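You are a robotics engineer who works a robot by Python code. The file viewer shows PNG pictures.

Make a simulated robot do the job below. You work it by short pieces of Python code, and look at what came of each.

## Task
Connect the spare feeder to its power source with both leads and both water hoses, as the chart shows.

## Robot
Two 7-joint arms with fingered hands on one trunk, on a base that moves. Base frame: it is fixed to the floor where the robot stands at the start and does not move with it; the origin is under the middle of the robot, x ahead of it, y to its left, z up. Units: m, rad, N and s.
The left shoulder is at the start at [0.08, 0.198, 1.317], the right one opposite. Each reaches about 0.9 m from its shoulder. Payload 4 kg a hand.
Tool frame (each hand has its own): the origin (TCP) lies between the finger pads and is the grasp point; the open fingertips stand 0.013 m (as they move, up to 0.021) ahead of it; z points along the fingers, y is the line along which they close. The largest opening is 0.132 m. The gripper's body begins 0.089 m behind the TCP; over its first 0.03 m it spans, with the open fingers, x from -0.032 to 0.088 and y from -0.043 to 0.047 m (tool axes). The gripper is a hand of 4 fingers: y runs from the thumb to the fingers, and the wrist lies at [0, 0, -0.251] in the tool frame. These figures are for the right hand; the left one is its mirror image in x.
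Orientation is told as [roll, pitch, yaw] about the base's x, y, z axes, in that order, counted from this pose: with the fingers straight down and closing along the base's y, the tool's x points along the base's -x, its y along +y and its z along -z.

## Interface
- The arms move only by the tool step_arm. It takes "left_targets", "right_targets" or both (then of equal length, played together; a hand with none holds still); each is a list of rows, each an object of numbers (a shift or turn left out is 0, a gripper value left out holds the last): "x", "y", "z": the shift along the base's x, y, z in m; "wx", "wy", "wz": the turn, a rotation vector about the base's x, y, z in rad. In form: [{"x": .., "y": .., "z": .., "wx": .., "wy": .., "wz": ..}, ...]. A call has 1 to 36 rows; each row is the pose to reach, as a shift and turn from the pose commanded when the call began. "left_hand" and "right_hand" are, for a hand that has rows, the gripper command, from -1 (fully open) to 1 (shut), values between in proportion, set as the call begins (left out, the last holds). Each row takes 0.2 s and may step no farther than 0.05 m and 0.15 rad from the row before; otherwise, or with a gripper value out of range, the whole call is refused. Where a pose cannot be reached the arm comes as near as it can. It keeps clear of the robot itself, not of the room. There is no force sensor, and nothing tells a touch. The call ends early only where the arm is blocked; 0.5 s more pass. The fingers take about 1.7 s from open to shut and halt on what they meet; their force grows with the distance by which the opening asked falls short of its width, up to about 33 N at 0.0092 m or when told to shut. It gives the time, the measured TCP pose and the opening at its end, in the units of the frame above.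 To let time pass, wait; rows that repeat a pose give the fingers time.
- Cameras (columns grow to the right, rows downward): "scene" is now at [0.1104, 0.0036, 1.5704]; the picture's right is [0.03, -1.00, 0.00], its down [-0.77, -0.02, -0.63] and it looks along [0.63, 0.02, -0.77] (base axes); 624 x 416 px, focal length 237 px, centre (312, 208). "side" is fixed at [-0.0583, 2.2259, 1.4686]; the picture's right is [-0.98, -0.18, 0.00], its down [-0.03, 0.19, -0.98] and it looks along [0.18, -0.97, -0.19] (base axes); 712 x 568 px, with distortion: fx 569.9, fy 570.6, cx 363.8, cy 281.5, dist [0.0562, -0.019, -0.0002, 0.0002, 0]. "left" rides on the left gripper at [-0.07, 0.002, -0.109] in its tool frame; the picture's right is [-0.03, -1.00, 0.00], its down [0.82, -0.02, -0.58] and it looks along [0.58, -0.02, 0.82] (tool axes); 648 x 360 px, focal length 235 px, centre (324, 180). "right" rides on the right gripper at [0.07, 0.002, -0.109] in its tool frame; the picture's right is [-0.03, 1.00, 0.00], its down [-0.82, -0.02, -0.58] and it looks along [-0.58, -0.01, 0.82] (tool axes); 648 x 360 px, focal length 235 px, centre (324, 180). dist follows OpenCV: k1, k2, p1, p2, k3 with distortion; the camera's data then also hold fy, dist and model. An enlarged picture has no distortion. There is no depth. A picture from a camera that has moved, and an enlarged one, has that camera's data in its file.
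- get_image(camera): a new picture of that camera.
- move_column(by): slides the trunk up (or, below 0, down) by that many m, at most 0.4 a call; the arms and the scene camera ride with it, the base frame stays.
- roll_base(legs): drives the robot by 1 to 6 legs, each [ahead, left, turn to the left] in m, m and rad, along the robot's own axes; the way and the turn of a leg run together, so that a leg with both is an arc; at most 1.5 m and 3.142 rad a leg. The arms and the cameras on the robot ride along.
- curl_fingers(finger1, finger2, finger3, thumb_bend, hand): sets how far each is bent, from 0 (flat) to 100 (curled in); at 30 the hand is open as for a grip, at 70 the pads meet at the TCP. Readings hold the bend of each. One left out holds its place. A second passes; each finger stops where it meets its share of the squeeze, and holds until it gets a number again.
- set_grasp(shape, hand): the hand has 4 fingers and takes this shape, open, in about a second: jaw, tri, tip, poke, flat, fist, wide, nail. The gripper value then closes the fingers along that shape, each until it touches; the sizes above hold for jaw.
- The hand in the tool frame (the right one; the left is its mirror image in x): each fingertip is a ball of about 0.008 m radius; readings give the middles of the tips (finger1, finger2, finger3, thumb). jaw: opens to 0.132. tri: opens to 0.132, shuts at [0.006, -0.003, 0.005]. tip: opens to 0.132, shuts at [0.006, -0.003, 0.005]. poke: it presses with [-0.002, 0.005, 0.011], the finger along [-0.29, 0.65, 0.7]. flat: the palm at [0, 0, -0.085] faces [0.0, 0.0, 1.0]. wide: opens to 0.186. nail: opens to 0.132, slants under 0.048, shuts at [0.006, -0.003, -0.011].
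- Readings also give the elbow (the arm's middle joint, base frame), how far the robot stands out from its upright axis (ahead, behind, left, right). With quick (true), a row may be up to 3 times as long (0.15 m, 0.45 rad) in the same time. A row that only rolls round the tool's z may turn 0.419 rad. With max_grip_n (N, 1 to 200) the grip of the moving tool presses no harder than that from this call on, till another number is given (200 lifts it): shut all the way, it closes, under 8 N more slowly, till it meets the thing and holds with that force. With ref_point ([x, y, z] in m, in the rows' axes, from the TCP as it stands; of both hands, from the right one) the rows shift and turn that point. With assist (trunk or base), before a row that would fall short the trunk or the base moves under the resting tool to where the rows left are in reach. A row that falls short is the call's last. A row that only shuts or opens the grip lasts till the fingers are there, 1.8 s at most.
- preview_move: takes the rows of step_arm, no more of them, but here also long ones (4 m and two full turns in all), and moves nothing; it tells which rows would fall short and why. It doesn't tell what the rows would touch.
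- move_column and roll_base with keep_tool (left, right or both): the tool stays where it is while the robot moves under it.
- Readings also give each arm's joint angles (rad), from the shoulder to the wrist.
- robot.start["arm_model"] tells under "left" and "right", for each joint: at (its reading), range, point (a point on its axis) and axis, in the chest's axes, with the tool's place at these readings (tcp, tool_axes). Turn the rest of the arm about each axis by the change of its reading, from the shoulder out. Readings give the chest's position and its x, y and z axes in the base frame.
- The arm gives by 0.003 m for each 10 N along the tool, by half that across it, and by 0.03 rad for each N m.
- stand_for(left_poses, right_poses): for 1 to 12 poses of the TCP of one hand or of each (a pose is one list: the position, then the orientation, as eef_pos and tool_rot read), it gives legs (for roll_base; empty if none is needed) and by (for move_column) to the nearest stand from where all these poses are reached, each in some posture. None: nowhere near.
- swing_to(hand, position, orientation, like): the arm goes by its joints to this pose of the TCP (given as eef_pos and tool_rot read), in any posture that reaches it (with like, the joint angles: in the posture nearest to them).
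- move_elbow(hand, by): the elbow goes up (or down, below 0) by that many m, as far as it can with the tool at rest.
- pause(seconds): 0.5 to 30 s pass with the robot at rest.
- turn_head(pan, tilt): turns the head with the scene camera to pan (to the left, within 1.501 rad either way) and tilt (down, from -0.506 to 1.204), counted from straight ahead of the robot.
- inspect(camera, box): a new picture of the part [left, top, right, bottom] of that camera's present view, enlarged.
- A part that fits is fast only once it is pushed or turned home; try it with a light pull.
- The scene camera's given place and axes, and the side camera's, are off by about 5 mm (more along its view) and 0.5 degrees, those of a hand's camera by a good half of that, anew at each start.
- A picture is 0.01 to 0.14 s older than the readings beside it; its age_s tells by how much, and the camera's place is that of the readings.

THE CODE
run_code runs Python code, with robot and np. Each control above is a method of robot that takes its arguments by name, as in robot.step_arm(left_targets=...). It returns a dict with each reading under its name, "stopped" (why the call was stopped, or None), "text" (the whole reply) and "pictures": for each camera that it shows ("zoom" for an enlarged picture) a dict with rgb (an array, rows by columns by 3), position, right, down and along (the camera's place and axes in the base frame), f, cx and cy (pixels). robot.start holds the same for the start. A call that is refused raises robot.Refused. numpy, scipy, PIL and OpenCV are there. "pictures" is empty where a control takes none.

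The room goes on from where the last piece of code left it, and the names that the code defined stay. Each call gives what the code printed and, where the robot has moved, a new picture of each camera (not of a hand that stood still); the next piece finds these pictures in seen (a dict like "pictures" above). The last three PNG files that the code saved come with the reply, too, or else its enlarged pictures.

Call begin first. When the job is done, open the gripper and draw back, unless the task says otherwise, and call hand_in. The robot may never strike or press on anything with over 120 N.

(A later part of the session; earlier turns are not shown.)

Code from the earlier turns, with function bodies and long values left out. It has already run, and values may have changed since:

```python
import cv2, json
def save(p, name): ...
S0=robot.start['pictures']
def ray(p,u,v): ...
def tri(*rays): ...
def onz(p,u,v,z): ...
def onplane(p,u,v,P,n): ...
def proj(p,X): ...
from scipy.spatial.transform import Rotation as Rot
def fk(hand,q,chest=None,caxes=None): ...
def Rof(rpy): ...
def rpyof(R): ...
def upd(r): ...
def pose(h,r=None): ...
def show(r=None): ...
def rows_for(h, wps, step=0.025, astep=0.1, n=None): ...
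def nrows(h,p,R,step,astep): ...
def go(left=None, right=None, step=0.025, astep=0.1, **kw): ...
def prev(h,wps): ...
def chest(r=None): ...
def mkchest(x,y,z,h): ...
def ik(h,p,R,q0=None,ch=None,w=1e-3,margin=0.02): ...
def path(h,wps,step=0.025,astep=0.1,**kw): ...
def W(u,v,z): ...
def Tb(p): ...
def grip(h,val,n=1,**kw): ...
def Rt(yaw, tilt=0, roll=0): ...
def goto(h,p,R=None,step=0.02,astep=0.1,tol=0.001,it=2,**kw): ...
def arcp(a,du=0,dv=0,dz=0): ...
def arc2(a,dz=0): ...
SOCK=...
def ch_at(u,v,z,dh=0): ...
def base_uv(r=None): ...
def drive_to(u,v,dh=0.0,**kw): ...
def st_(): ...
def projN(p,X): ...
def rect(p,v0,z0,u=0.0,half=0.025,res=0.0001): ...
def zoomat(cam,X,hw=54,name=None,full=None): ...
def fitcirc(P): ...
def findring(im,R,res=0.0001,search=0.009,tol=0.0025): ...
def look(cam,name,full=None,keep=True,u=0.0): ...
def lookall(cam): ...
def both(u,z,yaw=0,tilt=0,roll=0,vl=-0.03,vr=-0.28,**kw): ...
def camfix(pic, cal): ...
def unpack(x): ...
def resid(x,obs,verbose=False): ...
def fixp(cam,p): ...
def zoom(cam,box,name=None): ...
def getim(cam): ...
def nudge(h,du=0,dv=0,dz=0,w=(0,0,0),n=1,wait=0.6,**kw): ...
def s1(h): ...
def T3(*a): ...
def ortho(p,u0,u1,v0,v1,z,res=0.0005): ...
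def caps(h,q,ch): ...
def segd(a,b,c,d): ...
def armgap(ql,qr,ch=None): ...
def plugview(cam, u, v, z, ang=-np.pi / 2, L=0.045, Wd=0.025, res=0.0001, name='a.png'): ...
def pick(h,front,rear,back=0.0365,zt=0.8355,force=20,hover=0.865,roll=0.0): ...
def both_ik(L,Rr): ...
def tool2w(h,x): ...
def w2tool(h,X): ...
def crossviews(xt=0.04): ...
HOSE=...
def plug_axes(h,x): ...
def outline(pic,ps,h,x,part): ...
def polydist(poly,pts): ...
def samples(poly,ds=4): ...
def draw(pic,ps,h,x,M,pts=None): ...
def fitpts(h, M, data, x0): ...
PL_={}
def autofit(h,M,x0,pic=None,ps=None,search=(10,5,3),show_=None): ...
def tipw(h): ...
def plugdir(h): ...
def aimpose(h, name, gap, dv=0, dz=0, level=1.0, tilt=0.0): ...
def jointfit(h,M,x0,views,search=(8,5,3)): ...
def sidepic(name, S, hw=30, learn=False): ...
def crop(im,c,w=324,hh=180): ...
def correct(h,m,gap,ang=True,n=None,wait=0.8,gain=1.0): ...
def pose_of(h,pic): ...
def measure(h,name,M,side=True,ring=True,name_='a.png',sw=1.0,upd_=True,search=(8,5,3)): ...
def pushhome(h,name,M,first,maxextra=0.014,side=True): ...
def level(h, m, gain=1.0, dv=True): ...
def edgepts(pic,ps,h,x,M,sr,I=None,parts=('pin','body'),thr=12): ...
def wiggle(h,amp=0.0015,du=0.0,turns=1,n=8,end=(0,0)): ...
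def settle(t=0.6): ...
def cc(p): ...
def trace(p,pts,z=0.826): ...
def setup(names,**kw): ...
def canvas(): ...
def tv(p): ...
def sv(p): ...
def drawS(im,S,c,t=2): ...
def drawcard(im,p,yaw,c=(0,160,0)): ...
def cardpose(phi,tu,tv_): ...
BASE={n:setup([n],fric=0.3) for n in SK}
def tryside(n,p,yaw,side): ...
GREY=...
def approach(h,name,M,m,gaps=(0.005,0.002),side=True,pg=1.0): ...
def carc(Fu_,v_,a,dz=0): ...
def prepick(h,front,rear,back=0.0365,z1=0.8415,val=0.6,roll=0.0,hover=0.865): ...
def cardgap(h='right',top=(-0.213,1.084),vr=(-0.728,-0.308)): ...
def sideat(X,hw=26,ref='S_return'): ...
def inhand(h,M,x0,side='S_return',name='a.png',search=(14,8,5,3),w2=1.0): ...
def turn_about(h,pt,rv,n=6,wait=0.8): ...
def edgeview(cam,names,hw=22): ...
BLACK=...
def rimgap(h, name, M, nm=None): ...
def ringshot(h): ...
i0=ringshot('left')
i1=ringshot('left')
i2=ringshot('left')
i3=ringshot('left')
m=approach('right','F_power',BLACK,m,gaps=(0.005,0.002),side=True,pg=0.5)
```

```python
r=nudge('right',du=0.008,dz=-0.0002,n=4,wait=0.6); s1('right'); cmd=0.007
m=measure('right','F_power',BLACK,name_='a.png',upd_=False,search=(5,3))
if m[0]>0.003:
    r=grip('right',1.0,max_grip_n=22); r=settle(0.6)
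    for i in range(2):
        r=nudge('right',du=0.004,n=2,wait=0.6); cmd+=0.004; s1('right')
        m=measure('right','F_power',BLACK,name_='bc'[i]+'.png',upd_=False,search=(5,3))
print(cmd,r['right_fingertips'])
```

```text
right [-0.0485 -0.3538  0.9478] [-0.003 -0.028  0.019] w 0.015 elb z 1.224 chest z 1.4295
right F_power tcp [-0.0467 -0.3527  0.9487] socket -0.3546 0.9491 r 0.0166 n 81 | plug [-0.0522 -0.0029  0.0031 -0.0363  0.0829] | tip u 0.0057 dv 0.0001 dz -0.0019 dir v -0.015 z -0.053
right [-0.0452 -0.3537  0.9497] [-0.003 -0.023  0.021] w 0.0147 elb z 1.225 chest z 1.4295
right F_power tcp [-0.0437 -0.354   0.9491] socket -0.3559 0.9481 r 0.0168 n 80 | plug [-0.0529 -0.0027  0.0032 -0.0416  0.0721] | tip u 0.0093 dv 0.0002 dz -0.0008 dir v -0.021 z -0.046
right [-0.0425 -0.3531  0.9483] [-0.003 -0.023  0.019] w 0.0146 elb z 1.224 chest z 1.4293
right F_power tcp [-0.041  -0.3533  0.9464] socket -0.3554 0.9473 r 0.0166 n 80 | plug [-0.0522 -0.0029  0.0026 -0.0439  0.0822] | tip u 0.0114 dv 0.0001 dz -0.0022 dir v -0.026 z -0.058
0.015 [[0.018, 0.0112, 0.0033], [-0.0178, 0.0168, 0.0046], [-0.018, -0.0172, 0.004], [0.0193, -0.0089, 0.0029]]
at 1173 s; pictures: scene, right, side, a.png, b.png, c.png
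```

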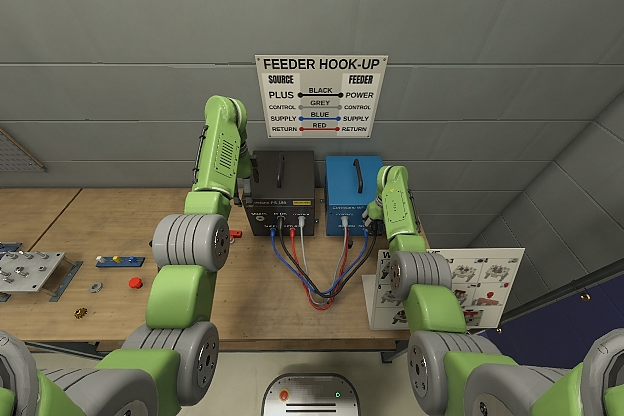

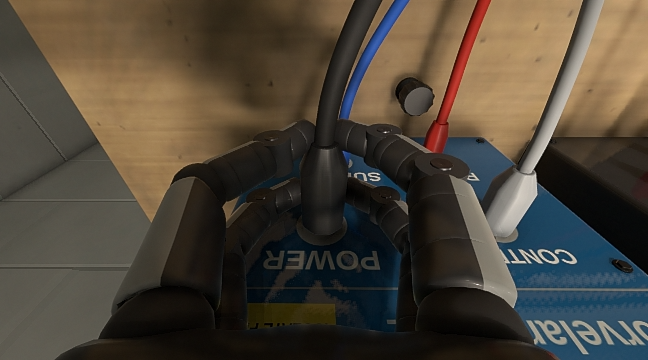

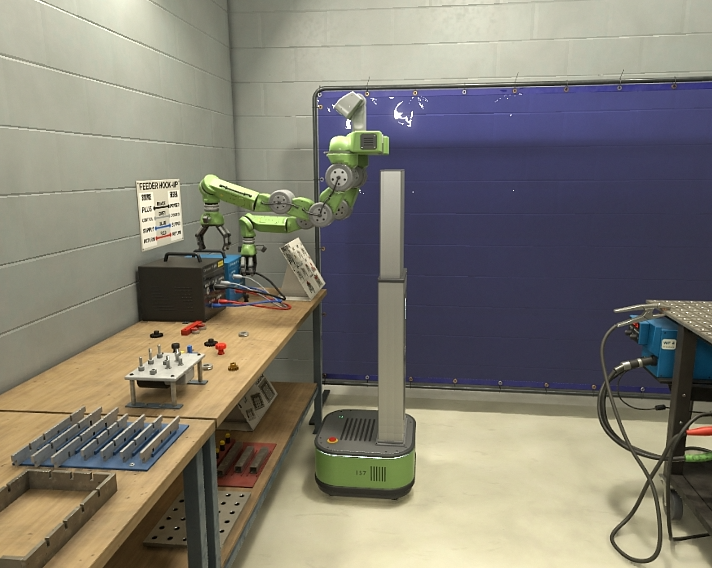

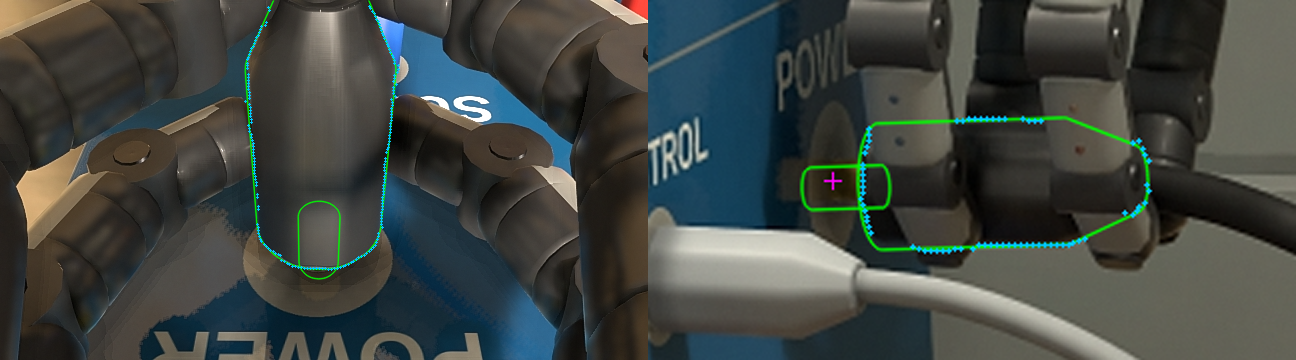

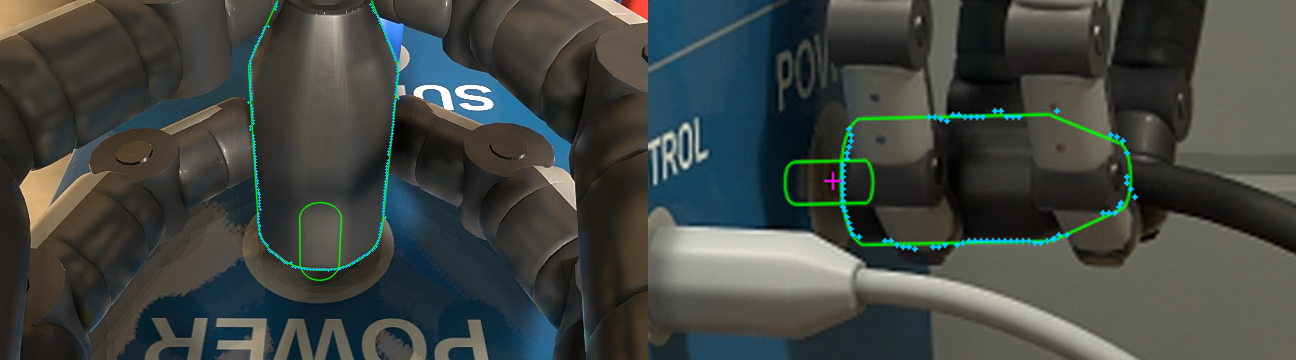

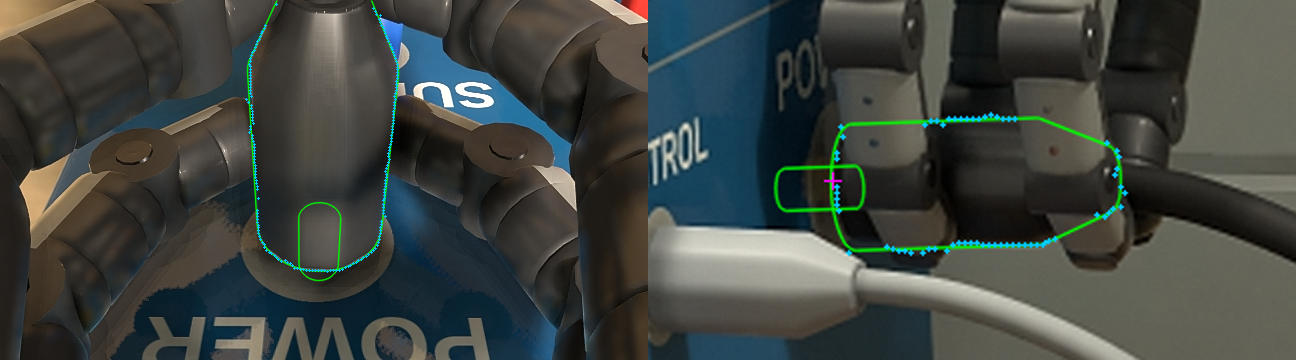

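```python
r=nudge('right',dv=-0.0008,dz=0.0004,n=1,wait=0.5); I=[]
for i in range(4):
    r=wiggle('right',0.0012,du=0.002); cmd+=0.002; s1('right'); I.append(ringshot('right'))
save(np.hstack(I),'a.png'); print(cmd,r['right_fingertips'])
m=measure('right','F_power',BLACK,name_='b.png',upd_=False,search=(5,3))
```

```text
right [-0.043  -0.353   0.9498] [-0.003 -0.023  0.021] w 0.0146 elb z 1.224 chest z 1.4296
right [-0.0412 -0.3532  0.9474] [-0.001 -0.023  0.019] w 0.0146 elb z 1.225 chest z 1.4303
right [-0.0373 -0.3547  0.9479] [-0.001 -0.023  0.022] w 0.0147 elb z 1.230 chest z 1.4299
right [-0.0362 -0.3545  0.9469] [-0.001 -0.021  0.022] w 0.0147 elb z 1.231 chest z 1.4303
0.023000000000000007 [[0.0181, 0.0116, 0.0042], [-0.0178, 0.0168, 0.0046], [-0.0178, -0.0168, 0.0041], [0.0193, -0.0089, 0.0029]]
right F_power tcp [-0.0359 -0.3552  0.9476] socket -0.3565 0.9488 r 0.0167 n 81 | plug [-0.0521 -0.0024  0.0028 -0.0375  0.0891] | tip u 0.0164 dv 0.0001 dz -0.0027 dir v -0.016 z -0.064
at 1184 s; pictures: scene, right, side, a.png, b.png
```

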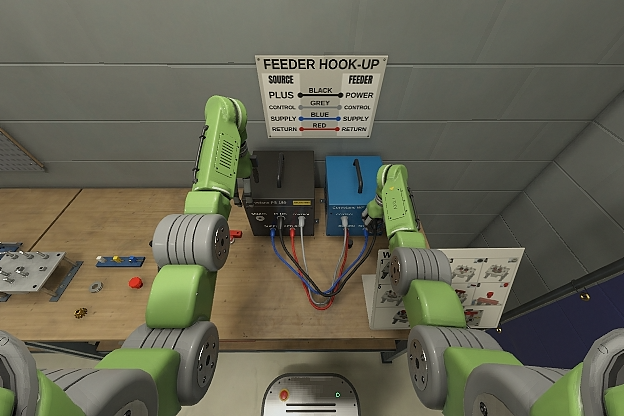

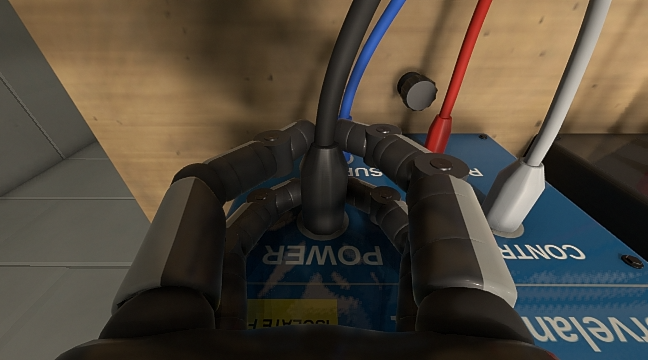

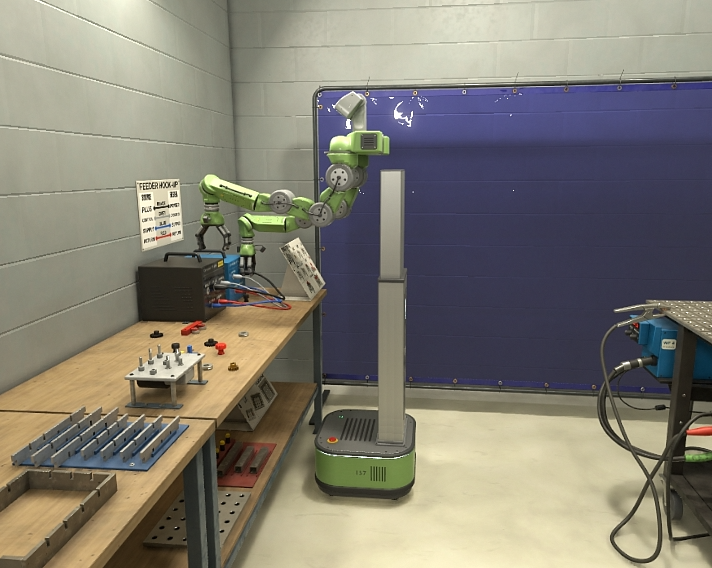

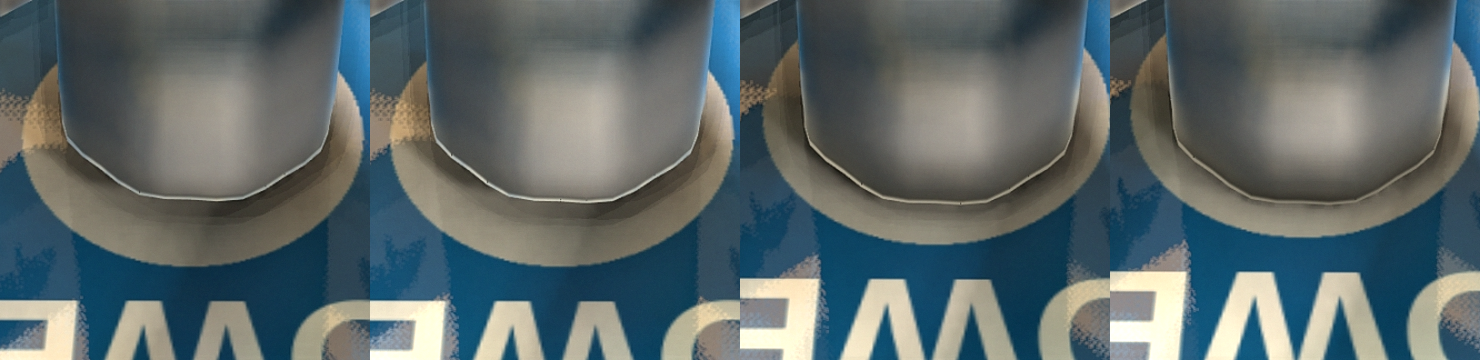

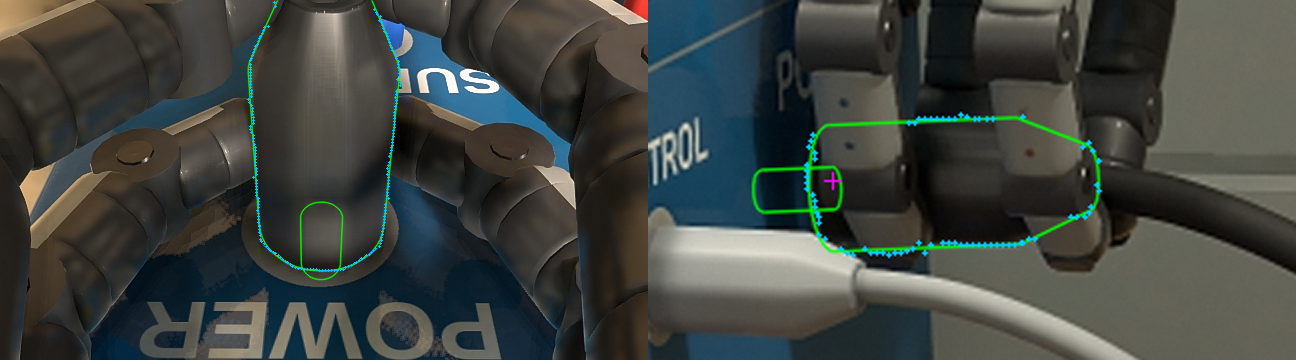

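```python
I=[]
r=nudge('right',du=0.002,n=1,wait=0.6); s1('right'); I.append(ringshot('right'))
r=nudge('right',du=-0.0085,n=4,wait=0.6); s1('right'); I.append(ringshot('right'))
r=nudge('right',du=-0.003,n=2,wait=0.6); s1('right'); I.append(ringshot('right'))
r=nudge('right',du=0.003,n=2,wait=0.6); s1('right')
r=grip('right',0.42); r=settle(0.8); I.append(ringshot('right'))
save(np.hstack(I),'a.png')
r=nudge('right',du=-0.008,dz=0.04,n=5,wait=0.5)
r=go(right=(W(-0.07,-0.36,1.15),Rt(0)),step=0.02); r=settle(0.6)
zoomat('side',W(-0.03,-0.16,0.93),hw=26,name='b.png');
```

```text
right [-0.0361 -0.3545  0.9467] [-0.001 -0.021  0.021] w 0.0147 elb z 1.230 chest z 1.4303
right [-0.0372 -0.3551  0.9486] [-0.003 -0.026  0.024] w 0.0147 elb z 1.227 chest z 1.4297
right [-0.0375 -0.3552  0.9488] [-0.006 -0.028  0.025] w 0.0146 elb z 1.226 chest z 1.4292
right [-0.0374 -0.3553  0.9488] [-0.004 -0.028  0.025] w 0.0146 elb z 1.228 chest z 1.4288
at 1196 s; pictures: scene, right, side, a.png, b.png
```

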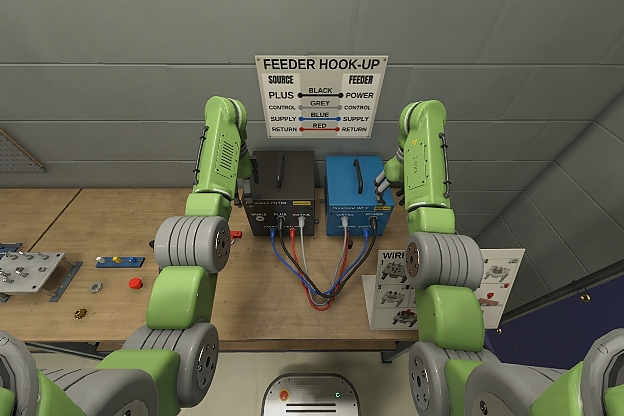

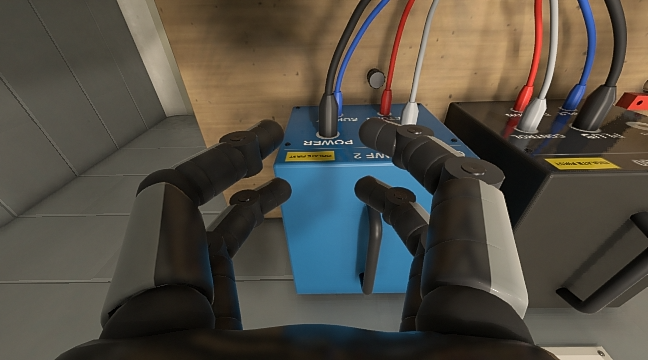

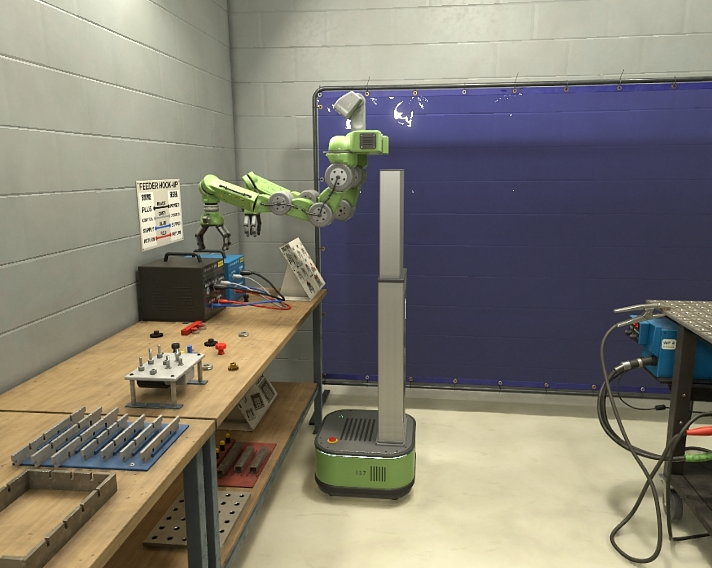

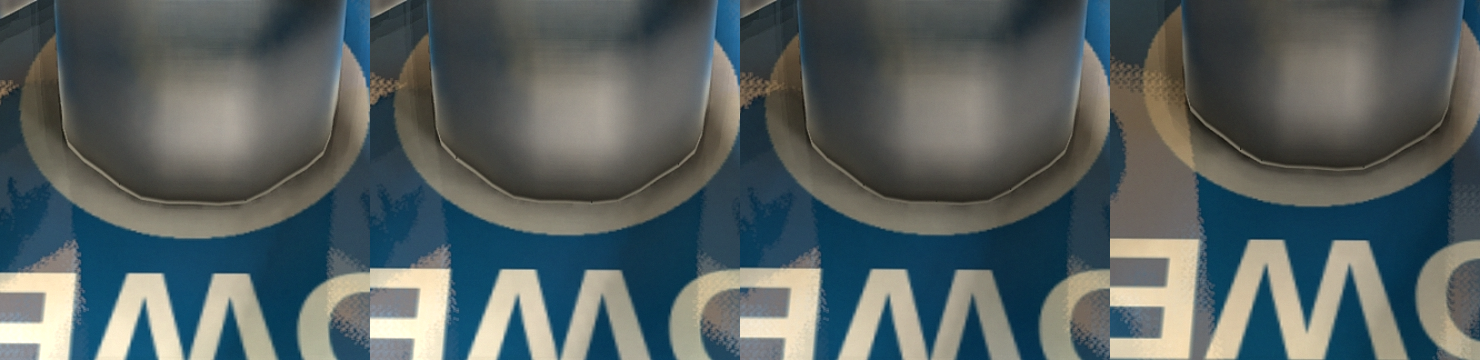

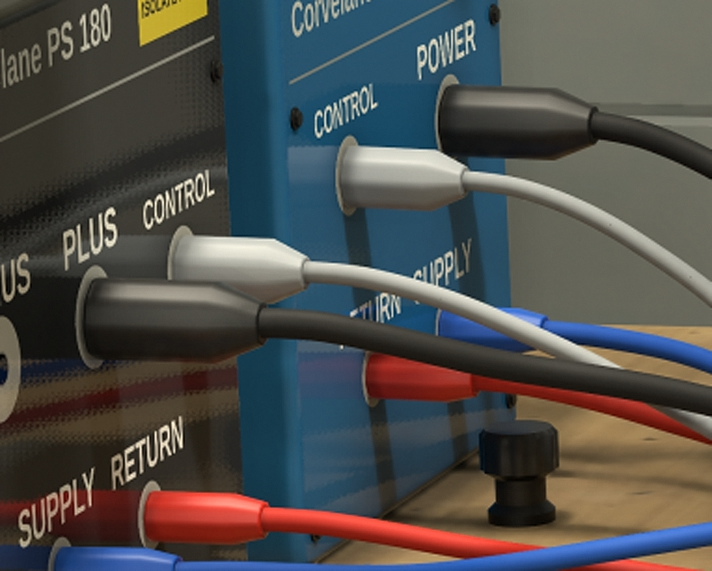

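```python
r=robot.pause(seconds=0.5)
print(r['text'])
import inspect as _i
```

```text
time: 1196.4
left_eef_pos: [0.9943, -0.0201, 1.1386]
left_tool_rot: [0.001, 0.0, 1.641]
left_gripper_width: 0.0824
left_shape: jaw
left_bend: [44.0, 44.0, 44.0, 45.0]
left_fingertips: [[-0.0177, 0.0503, 0.0041], [0.0183, 0.0498, 0.0054], [0.0179, -0.0508, 0.0051], [-0.0182, -0.051, 0.0049]]
left_joint angles: [-0.002, 0.483, 1.136, 0.284, 2.199, 2.443, -0.934]
left_elbow: [0.6893, -0.0392, 1.3312]
right_eef_pos: [0.9888, -0.4621, 1.1491]
right_tool_rot: [0.002, -0.006, 0.062]
right_gripper_width: 0.0386
right_shape: jaw
right_bend: [58.0, 58.0, 58.0, 58.0]
right_fingertips: [[0.0176, 0.0263, 0.0041], [-0.0179, 0.0273, 0.0044], [-0.0179, -0.0273, 0.0046], [0.0188, -0.0272, 0.0054]]
right_joint angles: [0.091, 0.311, 1.309, 0.358, 2.093, 2.587, 0.429]
right_elbow: [0.6896, -0.4547, 1.3136]
trunk travel left (down, up): [-0.839, 0.001]
robot x, y, heading: [0.3789, -0.2598, 0.069]
stands out: [0.703, 0.275, 0.291, 0.309]
chest position: [0.3839, -0.2578, 1.4309]
chest axes: [[0.9979, 0.0648, -0.0033], [-0.0648, 0.9979, 0.0001], [0.0033, 0.0001, 1.0]]
head pan, tilt: [0.0, 0.883]
at 1196 s; pictures: scene, side
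```

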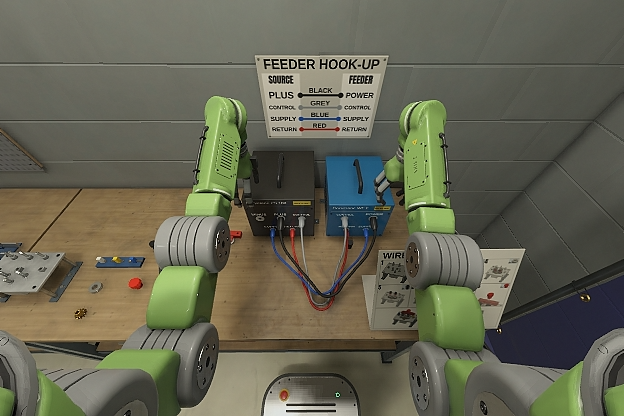

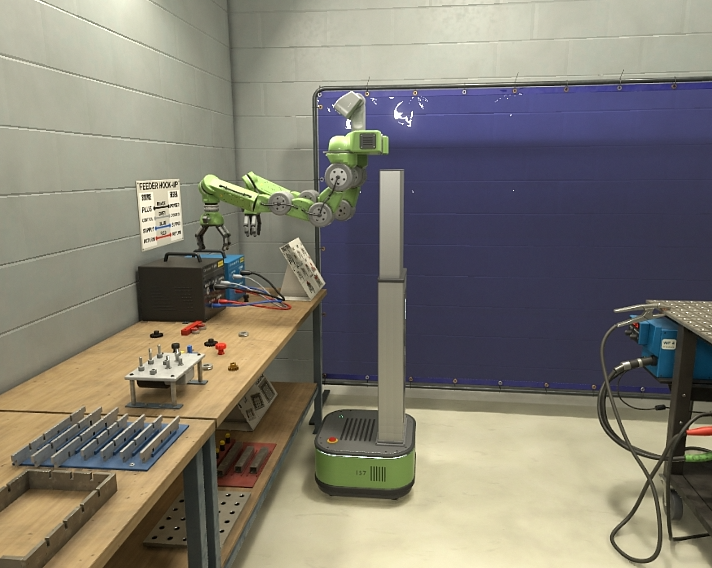

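```python
zoom('scene',[240,190,400,320],'a.png')
zoom('side',[190,240,330,330],'b.png')
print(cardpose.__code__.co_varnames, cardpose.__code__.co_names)
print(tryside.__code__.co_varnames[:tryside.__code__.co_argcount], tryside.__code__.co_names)
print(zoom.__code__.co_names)
```

```text
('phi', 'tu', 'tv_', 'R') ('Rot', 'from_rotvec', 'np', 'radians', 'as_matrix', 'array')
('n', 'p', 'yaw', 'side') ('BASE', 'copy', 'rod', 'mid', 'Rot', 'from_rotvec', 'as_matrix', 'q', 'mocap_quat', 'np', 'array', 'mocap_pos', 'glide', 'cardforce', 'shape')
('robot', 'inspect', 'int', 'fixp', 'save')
at 1196 s; pictures: a.png, b.png
```

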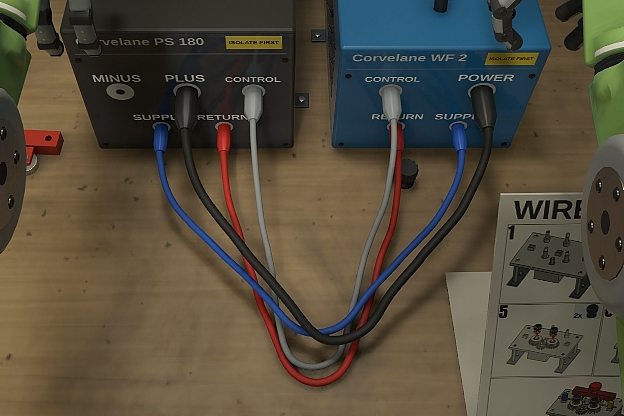

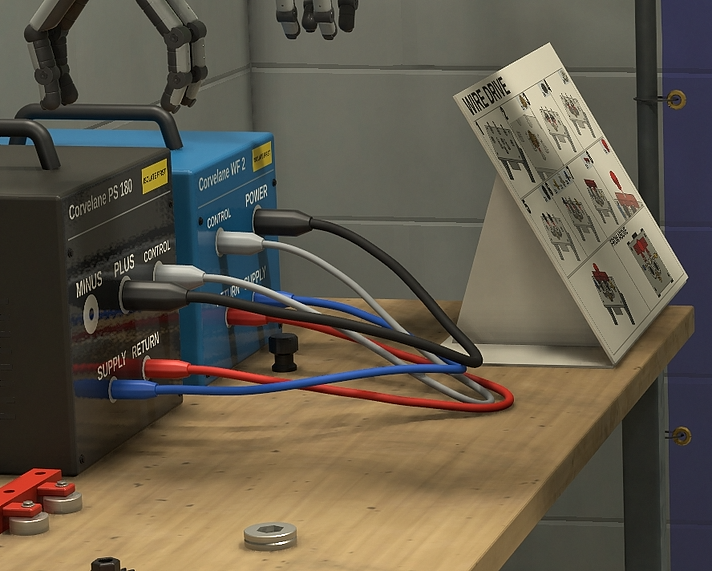

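```python
pa=zoom('scene',[240,190,400,320],'a.png')
pb=zoom('side',[190,240,330,330],'b.png')
print(type(pa), pa.keys() if isinstance(pa,dict) else None)
for n,(a,b) in dict(black=((333,341),(477,358)),blue=((318,331),(462,370)),grey=((318,367),(490,398)),red=((320,381),(510,398))).items():
    X=tri(ray(pa,*a),ray(pb,*b))
    print(n,X if not isinstance(X,tuple) else (Tb(X[0]),X[1:]))
print(S0.keys())
from PIL import Image
Image.fromarray(S0['scene']['rgb']).resize((1248,832),Image.LANCZOS).save('c.png')
```

```text
<class 'dict'> dict_keys(['position', 'right', 'down', 'along', 'f', 'cx', 'cy', 'age_s', 'rgb'])
black (array([-0.2714, -0.1634,  0.8681]), ([0.0039, 0.0039],))
blue (array([-0.2596, -0.1483,  0.8603]), ([0.0024, 0.0024],))
grey (array([-0.2873, -0.148 ,  0.8344]), ([0.0045, 0.0045],))
red (array([-0.3038, -0.15  ,  0.8348]), ([0.0028, 0.0028],))
dict_keys(['scene', 'right', 'left', 'side'])
at 1196 s; pictures: a.png, b.png, c.png
```

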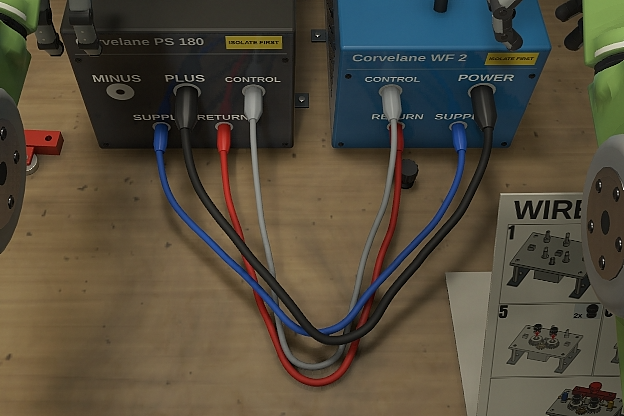

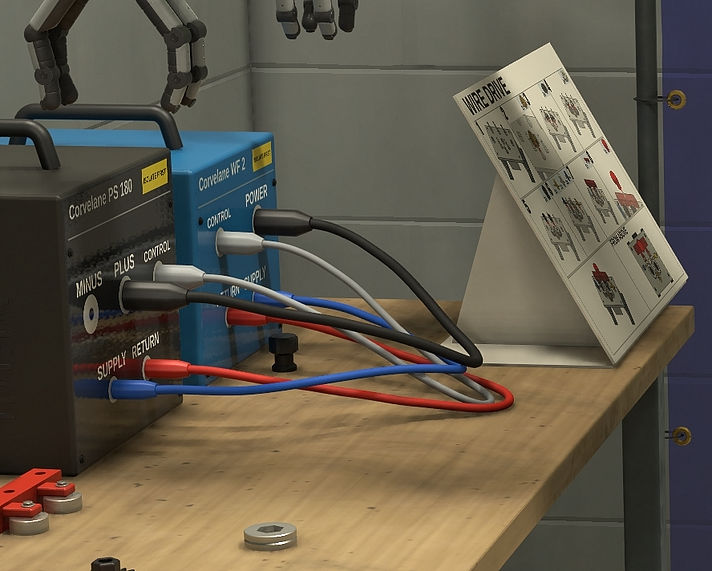

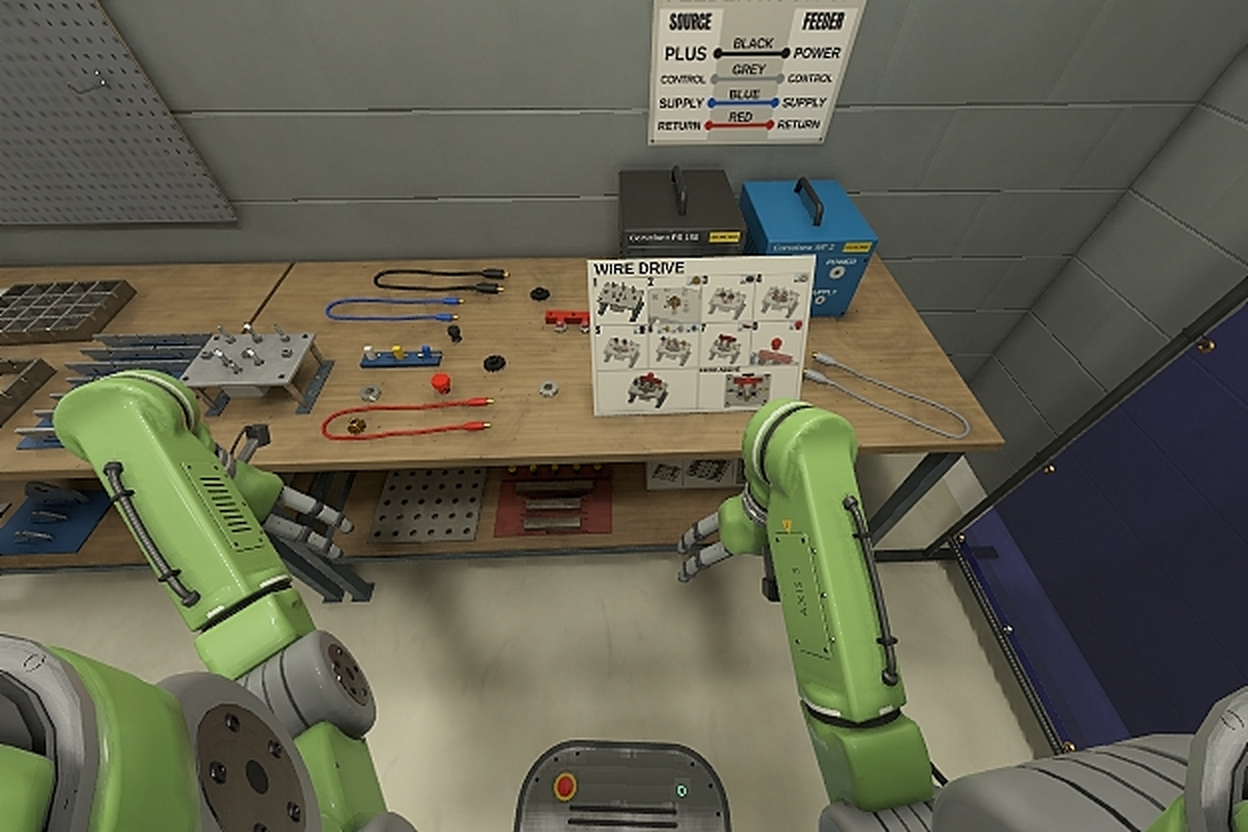

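```python
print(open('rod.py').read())
print(type(BASE), list(BASE.keys()) if isinstance(BASE,dict) else '')
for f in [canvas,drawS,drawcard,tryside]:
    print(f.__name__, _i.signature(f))
print(cardpose(-24,-0.035,-0.02))
```

```text
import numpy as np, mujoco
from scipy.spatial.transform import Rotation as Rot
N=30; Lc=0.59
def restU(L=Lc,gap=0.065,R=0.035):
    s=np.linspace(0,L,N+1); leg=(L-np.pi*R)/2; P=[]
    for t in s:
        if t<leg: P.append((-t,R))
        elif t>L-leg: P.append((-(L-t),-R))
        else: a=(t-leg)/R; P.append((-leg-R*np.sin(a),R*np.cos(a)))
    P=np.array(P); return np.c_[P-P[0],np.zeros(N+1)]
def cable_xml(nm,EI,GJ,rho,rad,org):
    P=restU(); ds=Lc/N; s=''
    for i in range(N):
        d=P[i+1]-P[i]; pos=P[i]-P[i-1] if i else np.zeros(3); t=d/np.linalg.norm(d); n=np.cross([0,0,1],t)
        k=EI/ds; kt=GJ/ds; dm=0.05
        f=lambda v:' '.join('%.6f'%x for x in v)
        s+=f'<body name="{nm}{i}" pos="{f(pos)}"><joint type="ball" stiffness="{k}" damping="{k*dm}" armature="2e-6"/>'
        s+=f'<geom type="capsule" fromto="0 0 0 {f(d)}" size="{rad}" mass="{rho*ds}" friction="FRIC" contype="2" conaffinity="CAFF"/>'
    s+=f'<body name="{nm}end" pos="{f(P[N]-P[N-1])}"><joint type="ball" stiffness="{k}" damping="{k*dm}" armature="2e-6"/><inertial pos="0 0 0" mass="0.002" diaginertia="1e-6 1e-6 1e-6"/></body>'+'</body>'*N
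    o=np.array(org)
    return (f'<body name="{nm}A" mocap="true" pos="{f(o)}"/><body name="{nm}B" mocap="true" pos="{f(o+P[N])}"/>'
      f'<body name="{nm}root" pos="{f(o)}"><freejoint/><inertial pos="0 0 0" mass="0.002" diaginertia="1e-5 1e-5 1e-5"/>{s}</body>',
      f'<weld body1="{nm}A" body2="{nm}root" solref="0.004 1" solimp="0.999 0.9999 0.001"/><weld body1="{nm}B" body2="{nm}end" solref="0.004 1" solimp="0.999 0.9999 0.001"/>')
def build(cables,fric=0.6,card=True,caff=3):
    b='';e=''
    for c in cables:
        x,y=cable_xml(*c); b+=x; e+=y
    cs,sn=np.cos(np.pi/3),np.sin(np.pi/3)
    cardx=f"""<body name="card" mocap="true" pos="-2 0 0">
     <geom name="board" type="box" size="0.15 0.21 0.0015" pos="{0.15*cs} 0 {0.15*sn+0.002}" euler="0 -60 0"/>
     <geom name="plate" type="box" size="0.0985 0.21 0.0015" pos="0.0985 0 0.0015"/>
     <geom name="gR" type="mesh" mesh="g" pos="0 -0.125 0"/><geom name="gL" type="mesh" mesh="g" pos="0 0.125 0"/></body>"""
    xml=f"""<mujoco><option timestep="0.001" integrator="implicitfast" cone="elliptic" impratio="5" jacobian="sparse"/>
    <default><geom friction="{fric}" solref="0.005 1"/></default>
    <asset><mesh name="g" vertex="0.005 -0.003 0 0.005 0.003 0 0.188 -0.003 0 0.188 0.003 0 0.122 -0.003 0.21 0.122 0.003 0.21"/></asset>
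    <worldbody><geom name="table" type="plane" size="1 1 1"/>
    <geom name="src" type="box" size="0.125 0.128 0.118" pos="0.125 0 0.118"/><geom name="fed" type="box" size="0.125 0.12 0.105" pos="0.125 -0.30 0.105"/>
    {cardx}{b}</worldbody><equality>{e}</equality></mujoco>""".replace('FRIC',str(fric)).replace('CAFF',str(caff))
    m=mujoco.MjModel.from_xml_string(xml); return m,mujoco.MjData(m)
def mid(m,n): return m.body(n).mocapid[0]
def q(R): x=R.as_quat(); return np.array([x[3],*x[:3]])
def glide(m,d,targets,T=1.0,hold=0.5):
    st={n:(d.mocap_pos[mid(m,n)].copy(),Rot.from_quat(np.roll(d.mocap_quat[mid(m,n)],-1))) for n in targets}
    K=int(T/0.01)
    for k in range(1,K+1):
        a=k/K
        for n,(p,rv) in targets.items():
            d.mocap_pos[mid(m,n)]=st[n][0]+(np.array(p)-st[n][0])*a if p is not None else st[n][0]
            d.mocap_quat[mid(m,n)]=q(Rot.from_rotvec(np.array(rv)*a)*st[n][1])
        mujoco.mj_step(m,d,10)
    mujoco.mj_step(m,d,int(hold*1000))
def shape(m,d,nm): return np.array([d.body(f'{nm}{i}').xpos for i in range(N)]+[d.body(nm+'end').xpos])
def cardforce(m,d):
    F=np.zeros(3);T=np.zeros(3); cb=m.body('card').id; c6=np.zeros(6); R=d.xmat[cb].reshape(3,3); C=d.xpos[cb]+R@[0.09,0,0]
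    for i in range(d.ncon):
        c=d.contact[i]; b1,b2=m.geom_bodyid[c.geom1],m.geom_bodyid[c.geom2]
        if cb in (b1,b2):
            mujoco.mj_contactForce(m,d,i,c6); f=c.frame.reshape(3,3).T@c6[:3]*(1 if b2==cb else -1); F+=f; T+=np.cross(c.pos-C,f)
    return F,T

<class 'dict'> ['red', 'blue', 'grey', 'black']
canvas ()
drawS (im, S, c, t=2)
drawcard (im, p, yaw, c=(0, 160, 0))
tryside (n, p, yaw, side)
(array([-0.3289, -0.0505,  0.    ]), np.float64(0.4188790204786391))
at 1196 s; pictures: none, as the robot has not moved
```

```python
from scipy.optimize import least_squares
from scipy.interpolate import splprep,splev
import cv2
TRA=dict(black=[(186,120),(189,160),(200,190),(225,225),(258,262),(285,303),(310,330),(333,341),(355,333),(378,310),(405,275),(440,240),(470,200),(485,165),(488,125)],
blue=[(162,155),(168,185),(185,215),(220,252),(262,293),(295,322),(318,331),(345,322),(375,296),(410,258),(440,218),(456,180),(460,150)],
red=[(224,152),(226,190),(236,235),(252,285),(268,330),(290,368),(320,381),(345,365),(358,330),(376,280),(393,225),(400,160)],
grey=[(253,122),(255,170),(262,230),(271,290),(283,340),(300,362),(318,367),(338,357),(352,325),(368,265),(386,205),(394,130)])
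TRB=dict(black=[(185,296),(260,309),(350,328),(420,346),(465,360),(478,358),(470,338),(440,305),(400,265),(360,237),(312,222)],
blue=[(155,389),(220,391),(290,385),(360,373),(420,368),(455,370),(463,366),(430,345),(385,322),(340,307),(295,299)],
red=[(188,369),(250,378),(330,391),(410,402),(470,407),(503,404),(511,395),(490,382),(420,358),(340,337),(265,318)],
grey=[(205,276),(260,287),(320,313),(370,345),(420,378),(465,398),(490,398),(480,385),(440,350),(390,308),(330,268),(265,243)])
def dens(P,n):
    P=np.array(P,float); tck,_=splprep(P.T,s=0,k=2); return np.array(splev(np.linspace(0,1,n),tck)).T
REAL={}
for nm in TRA:
    A=dens(TRA[nm],41); B=dens(TRB[nm],400); ib=np.argmax(B[:,0]); ia=np.argmax(A[:,1])
    pts=[]
    for i,a in enumerate(A):
        zs=np.linspace(0.82,0.97,151)
        X=[onz(pa,a[0],a[1],z) for z in zs]
        X=np.array(X)
        if i==0: print(X[0])
        Bs=B[:ib+15] if i<ia else B[ib-15:]
        PX=np.array([proj(pb,W(x[0],x[1],x[2]+0.0075)) for x in X])
        d=np.min(np.linalg.norm(PX[:,None,:2]-Bs[None],axis=2),axis=1)
        pts.append(X[np.argmin(d)])
    REAL[nm]=np.array(pts)
    print(nm,np.round(REAL[nm][::3],3).tolist())
```

```text
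[ 1.0757 -0.0737  0.82  ]
black [[0.975, -0.104, 0.97], [0.92, -0.116, 0.97], [0.875, -0.14, 0.97], [0.84, -0.171, 0.97], [0.808, -0.203, 0.97], [0.774, -0.228, 0.97], [0.746, -0.255, 0.97], [0.741, -0.291, 0.97], [0.769, -0.321, 0.97], [0.803, -0.346, 0.97], [0.836, -0.377, 0.97], [0.874, -0.407, 0.97], [0.919, -0.432, 0.97], [0.971, -0.446, 0.97]]
[ 1.0177 -0.0502  0.82  ]
blue [[0.927, -0.085, 0.97], [0.884, -0.101, 0.97], [0.849, -0.127, 0.97], [0.822, -0.157, 0.97], [0.797, -0.186, 0.97], [0.773, -0.214, 0.97], [0.754, -0.241, 0.964], [0.747, -0.274, 0.97], [0.767, -0.304, 0.97], [0.794, -0.328, 0.97], [0.824, -0.353, 0.97], [0.857, -0.378, 0.97], [0.895, -0.398, 0.97], [0.939, -0.411, 0.97]]
[ 1.0278 -0.1321  0.82  ]
red [[0.935, -0.153, 0.97], [0.888, -0.16, 0.97], [0.846, -0.173, 0.97], [0.807, -0.188, 0.97], [0.772, -0.204, 0.97], [0.739, -0.219, 0.97], [0.716, -0.238, 0.95], [0.701, -0.271, 0.97], [0.725, -0.295, 0.97], [0.76, -0.305, 0.97], [0.795, -0.318, 0.97], [0.834, -0.33, 0.97], [0.876, -0.34, 0.97], [0.921, -0.346, 0.97]]
[ 1.0785 -0.1662  0.82  ]
grey [[0.977, -0.181, 0.97], [0.925, -0.187, 0.97], [0.878, -0.196, 0.97], [0.834, -0.205, 0.97], [0.793, -0.214, 0.97], [0.755, -0.223, 0.97], [0.722, -0.24, 0.97], [0.714, -0.273, 0.97], [0.743, -0.293, 0.97], [0.781, -0.303, 0.97], [0.821, -0.313, 0.97], [0.863, -0.326, 0.97], [0.908, -0.335, 0.97], [0.959, -0.34, 0.97]]
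at 1196 s; pictures: none, as the robot has not moved
```

```python
for nm in TRA:
    A=dens(TRA[nm],41); B=dens(TRB[nm],400); ib=np.argmax(B[:,0]); ia=np.argmax(A[:,1])
    pts=[]
    for i,a in enumerate(A):
        zs=np.linspace(0.82,0.97,151)
        X=np.array([Tb(onz(pa,a[0],a[1],z)) for z in zs])
        Bs=B[:ib+15] if i<ia else B[ib-15:]
        PX=np.array([proj(pb,W(x[0],x[1],x[2]+0.0075)) for x in X])
        d=np.min(np.linalg.norm(PX[:,None,:2]-Bs[None],axis=2),axis=1)
        pts.append(X[np.argmin(d)])
    REAL[nm]=np.array(pts)
    print(nm,np.round(REAL[nm][::3],3).tolist())
COL=dict(red=(255,0,0),blue=(0,0,255),grey=(150,150,150),black=(0,0,0))
def pix(u,v): return (int(-(v-0.28)*1500),int(-(u-0.03)*1500))
def cardpts(p,yaw):
    n=np.array([np.cos(yaw),np.sin(yaw)]); l=np.array([-n[1],n[0]]); p=np.array(p[:2])
    f=lambda a,b:p+a*n+b*l
    return f
def top(cands,name='c.png',S=None):
    im=np.full((720,1050,3),255,np.uint8)
    for u in np.arange(-0.45,0.01,0.05): cv2.line(im,pix(u,0.28),pix(u,-0.42),(225,225,225),1)
    for v in np.arange(-0.4,0.26,0.05): cv2.line(im,pix(0.03,v),pix(-0.45,v),(225,225,225),1)
    cv2.line(im,pix(-0.395,0.28),pix(-0.395,-0.42),(150,100,0),2)
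    cv2.circle(im,pix(-0.225,0.30),25,(0,0,0),1); cv2.circle(im,pix(-0.047,-0.272),20,(0,0,0),-1)
    for nm in ['red','grey','blue','black']:
        P=(S or REAL)[nm]
        cv2.polylines(im,[np.array([pix(*x[:2]) for x in P])],False,COL[nm],9)
    for (p,yaw,c) in cands:
        f=cardpts(p,yaw)
        cv2.polylines(im,[np.array([pix(*f(a,b)) for a,b in [(0,-.209),(0,.209),(.198,.209),(.198,-.209)]])],True,c,1)
        for b in (-.125,.125): cv2.line(im,pix(*f(0,b)),pix(*f(.186,b)),c,3)
    Image.fromarray(im).save(name)
top([((-0.298,-0.011),0,(255,160,0)),(*cardpose(24,-0.035,-0.02),(0,160,0))])
```

```text
black [[-0.048, 0.003, 0.952], [-0.098, -0.004, 0.941], [-0.139, -0.024, 0.928], [-0.172, -0.054, 0.913], [-0.202, -0.084, 0.899], [-0.234, -0.109, 0.882], [-0.269, -0.138, 0.885], [-0.268, -0.18, 0.858], [-0.244, -0.214, 0.874], [-0.214, -0.242, 0.892], [-0.186, -0.276, 0.904], [-0.155, -0.308, 0.919], [-0.118, -0.333, 0.935], [-0.073, -0.347, 0.949]]
blue [[-0.048, 0.041, 0.874], [-0.096, 0.026, 0.871], [-0.136, -0.0, 0.87], [-0.17, -0.032, 0.871], [-0.2, -0.063, 0.871], [-0.228, -0.093, 0.868], [-0.251, -0.123, 0.858], [-0.259, -0.161, 0.855], [-0.238, -0.196, 0.856], [-0.209, -0.227, 0.857], [-0.178, -0.257, 0.86], [-0.145, -0.287, 0.866], [-0.105, -0.312, 0.871], [-0.059, -0.328, 0.876]]
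red [[-0.043, -0.036, 0.874], [-0.093, -0.041, 0.867], [-0.137, -0.052, 0.857], [-0.179, -0.066, 0.848], [-0.218, -0.08, 0.84], [-0.256, -0.096, 0.833], [-0.296, -0.117, 0.849], [-0.304, -0.154, 0.828], [-0.278, -0.185, 0.832], [-0.241, -0.199, 0.841], [-0.202, -0.216, 0.847], [-0.161, -0.233, 0.852], [-0.116, -0.247, 0.858], [-0.069, -0.255, 0.867]]
grey [[-0.05, -0.075, 0.95], [-0.097, -0.078, 0.94], [-0.138, -0.083, 0.923], [-0.174, -0.089, 0.899], [-0.208, -0.095, 0.873], [-0.243, -0.102, 0.849], [-0.281, -0.119, 0.846], [-0.286, -0.158, 0.823], [-0.258, -0.184, 0.837], [-0.224, -0.196, 0.861], [-0.189, -0.208, 0.884], [-0.154, -0.222, 0.905], [-0.116, -0.233, 0.925], [-0.074, -0.239, 0.942]]
at 1196 s; pictures: c.png
```

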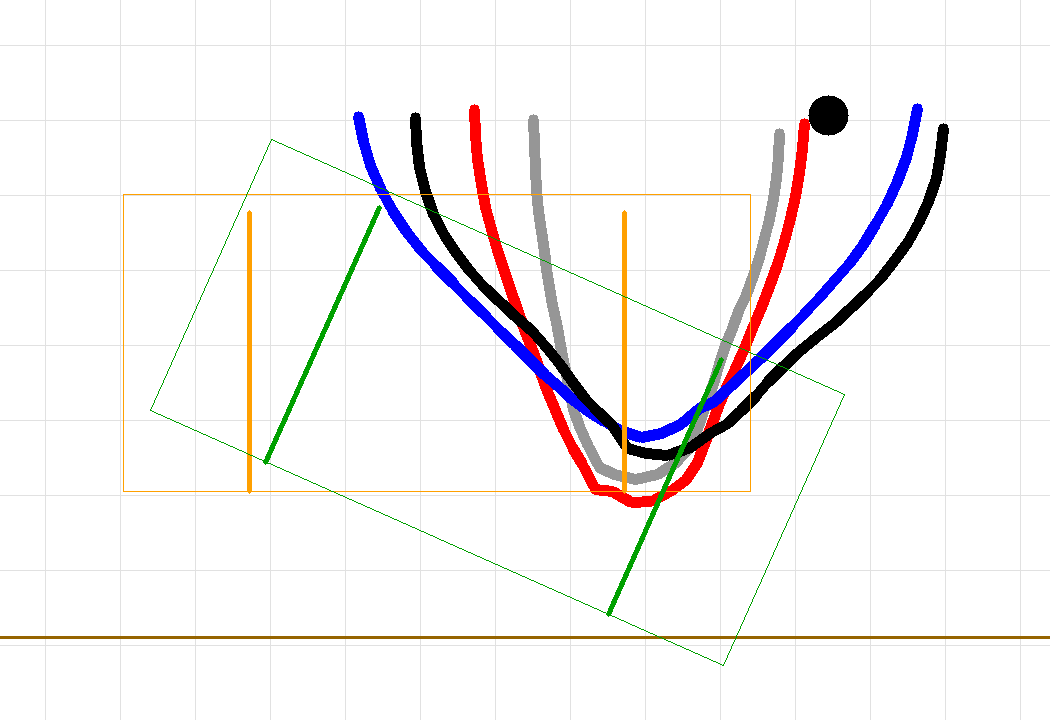

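```python
import rod, mujoco, copy, time
for n in BASE:
    b=BASE[n]; print(n,type(b),len(b) if hasattr(b,'__len__') else '')
m,d=BASE['black'][:2]
print(m.jnt_stiffness[:4], m.body_mass[:10], m.geom_size[-1], d.mocap_pos)
for n in BASE:
    m,d=BASE[n][:2]; S=rod.shape(m,d,n); print(n,'EI',m.jnt_stiffness[2]*0.59/30,'rho',m.body_mass[-3]/(0.59/30), np.round(S[[0,5,10,15,20,25,30]],3).tolist())
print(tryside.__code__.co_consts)
print(HOSE,GREY,BLACK)
```

```text
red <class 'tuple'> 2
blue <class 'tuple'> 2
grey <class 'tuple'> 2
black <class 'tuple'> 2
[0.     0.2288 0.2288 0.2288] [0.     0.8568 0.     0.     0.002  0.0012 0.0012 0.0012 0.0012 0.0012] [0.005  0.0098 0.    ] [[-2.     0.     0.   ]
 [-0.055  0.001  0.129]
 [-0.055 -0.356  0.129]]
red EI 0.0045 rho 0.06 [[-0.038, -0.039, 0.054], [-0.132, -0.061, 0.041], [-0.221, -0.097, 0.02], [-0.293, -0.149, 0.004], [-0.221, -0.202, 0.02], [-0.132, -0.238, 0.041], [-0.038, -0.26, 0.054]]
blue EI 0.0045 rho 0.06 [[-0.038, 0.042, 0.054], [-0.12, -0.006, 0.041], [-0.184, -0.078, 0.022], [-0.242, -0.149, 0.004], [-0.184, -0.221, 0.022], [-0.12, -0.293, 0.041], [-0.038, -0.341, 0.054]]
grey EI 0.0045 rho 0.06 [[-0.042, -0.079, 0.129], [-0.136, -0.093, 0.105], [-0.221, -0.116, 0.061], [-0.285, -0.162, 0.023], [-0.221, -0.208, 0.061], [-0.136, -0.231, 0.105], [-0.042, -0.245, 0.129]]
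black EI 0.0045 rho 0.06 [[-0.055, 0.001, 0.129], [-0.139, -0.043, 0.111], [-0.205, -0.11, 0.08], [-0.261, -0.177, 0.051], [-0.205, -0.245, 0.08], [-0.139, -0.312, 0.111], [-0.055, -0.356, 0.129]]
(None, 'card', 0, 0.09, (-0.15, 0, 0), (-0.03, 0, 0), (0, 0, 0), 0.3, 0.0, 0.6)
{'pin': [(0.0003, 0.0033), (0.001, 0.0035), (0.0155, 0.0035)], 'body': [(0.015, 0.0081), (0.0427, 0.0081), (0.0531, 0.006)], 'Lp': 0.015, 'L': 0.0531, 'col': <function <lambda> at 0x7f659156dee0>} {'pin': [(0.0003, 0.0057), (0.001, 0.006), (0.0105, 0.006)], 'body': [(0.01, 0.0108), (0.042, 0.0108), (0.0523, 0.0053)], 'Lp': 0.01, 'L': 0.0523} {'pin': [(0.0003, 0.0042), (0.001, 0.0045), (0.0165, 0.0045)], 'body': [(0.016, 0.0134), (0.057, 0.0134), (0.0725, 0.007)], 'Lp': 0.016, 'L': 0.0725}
at 1196 s; pictures: none, as the robot has not moved
```

```python
def cpose(phi,du,dv):
    yaw=-np.radians(phi); c=np.array([-0.199+du,-0.011+dv]); n=np.array([np.cos(yaw),np.sin(yaw)])
    p=c-0.099*n
    disp=[np.linalg.norm(p+a*n-np.array([-0.298+a,-0.011])) for a in (0,0.075,0.099,0.15)]
    return np.r_[p,0],yaw,np.round(disp,3)
def sim1(nm,p,yaw,tw=(0,0),side=0.06):
    m,d0=BASE[nm]; d=copy.copy(d0)
    if tw!=(0,0):
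        rod.glide(m,d,{nm+'A':(None,(-np.radians(tw[0]),0,0)),nm+'B':(None,(np.radians(tw[1]),0,0))},T=0.6,hold=0.4)
    n=np.array([np.cos(yaw),np.sin(yaw),0]); l=np.array([-n[1],n[0],0])
    i=rod.mid(m,'card'); d.mocap_quat[i]=rod.q(Rot.from_rotvec([0,0,yaw]))
    d.mocap_pos[i]=p-l*side+np.array([0,0,-0.02])
    rod.glide(m,d,{'card':(p-l*side,(0,0,0))},T=0.3,hold=0)
    rod.glide(m,d,{'card':(p+l*0.008,(0,0,0))},T=0.6,hold=0.1)
    rod.glide(m,d,{'card':(p,(0,0,0))},T=0.2,hold=0.6)
    F,T=rod.cardforce(m,d); S=rod.shape(m,d,nm)
    return F,T,S
t0=time.time()
p,yaw,disp=cpose(26,-0.028,-0.033); print(p,disp)
SS={}
for nm in BASE:
    F,T,S=sim1(nm,p,yaw); SS[nm]=S; print(nm,np.round(F,3),np.round(T,4),np.round(S[np.argmin(S[:,0])],3))
top([(p,yaw,(0,160,0))],S=SS); print(time.time()-t0)
```

```text
[-0.316  -0.0006  0.    ] [0.021 0.034 0.043 0.065]
red [-0.274 -0.577 -0.141] [ 0.019  -0.0104 -0.0143] [-0.29  -0.108  0.007]
blue [-0.298 -0.538 -0.12 ] [ 0.0218 -0.0047 -0.0598] [-0.241 -0.125  0.008]
grey [-0.173 -0.447 -0.09 ] [ 0.0227 -0.0065 -0.0115] [-0.276 -0.131  0.014]
black [-0.588 -0.605 -0.413] [ 0.0666  0.0018 -0.1064] [-0.224 -0.127  0.024]
9.303813934326172
at 1196 s; pictures: c.png
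```

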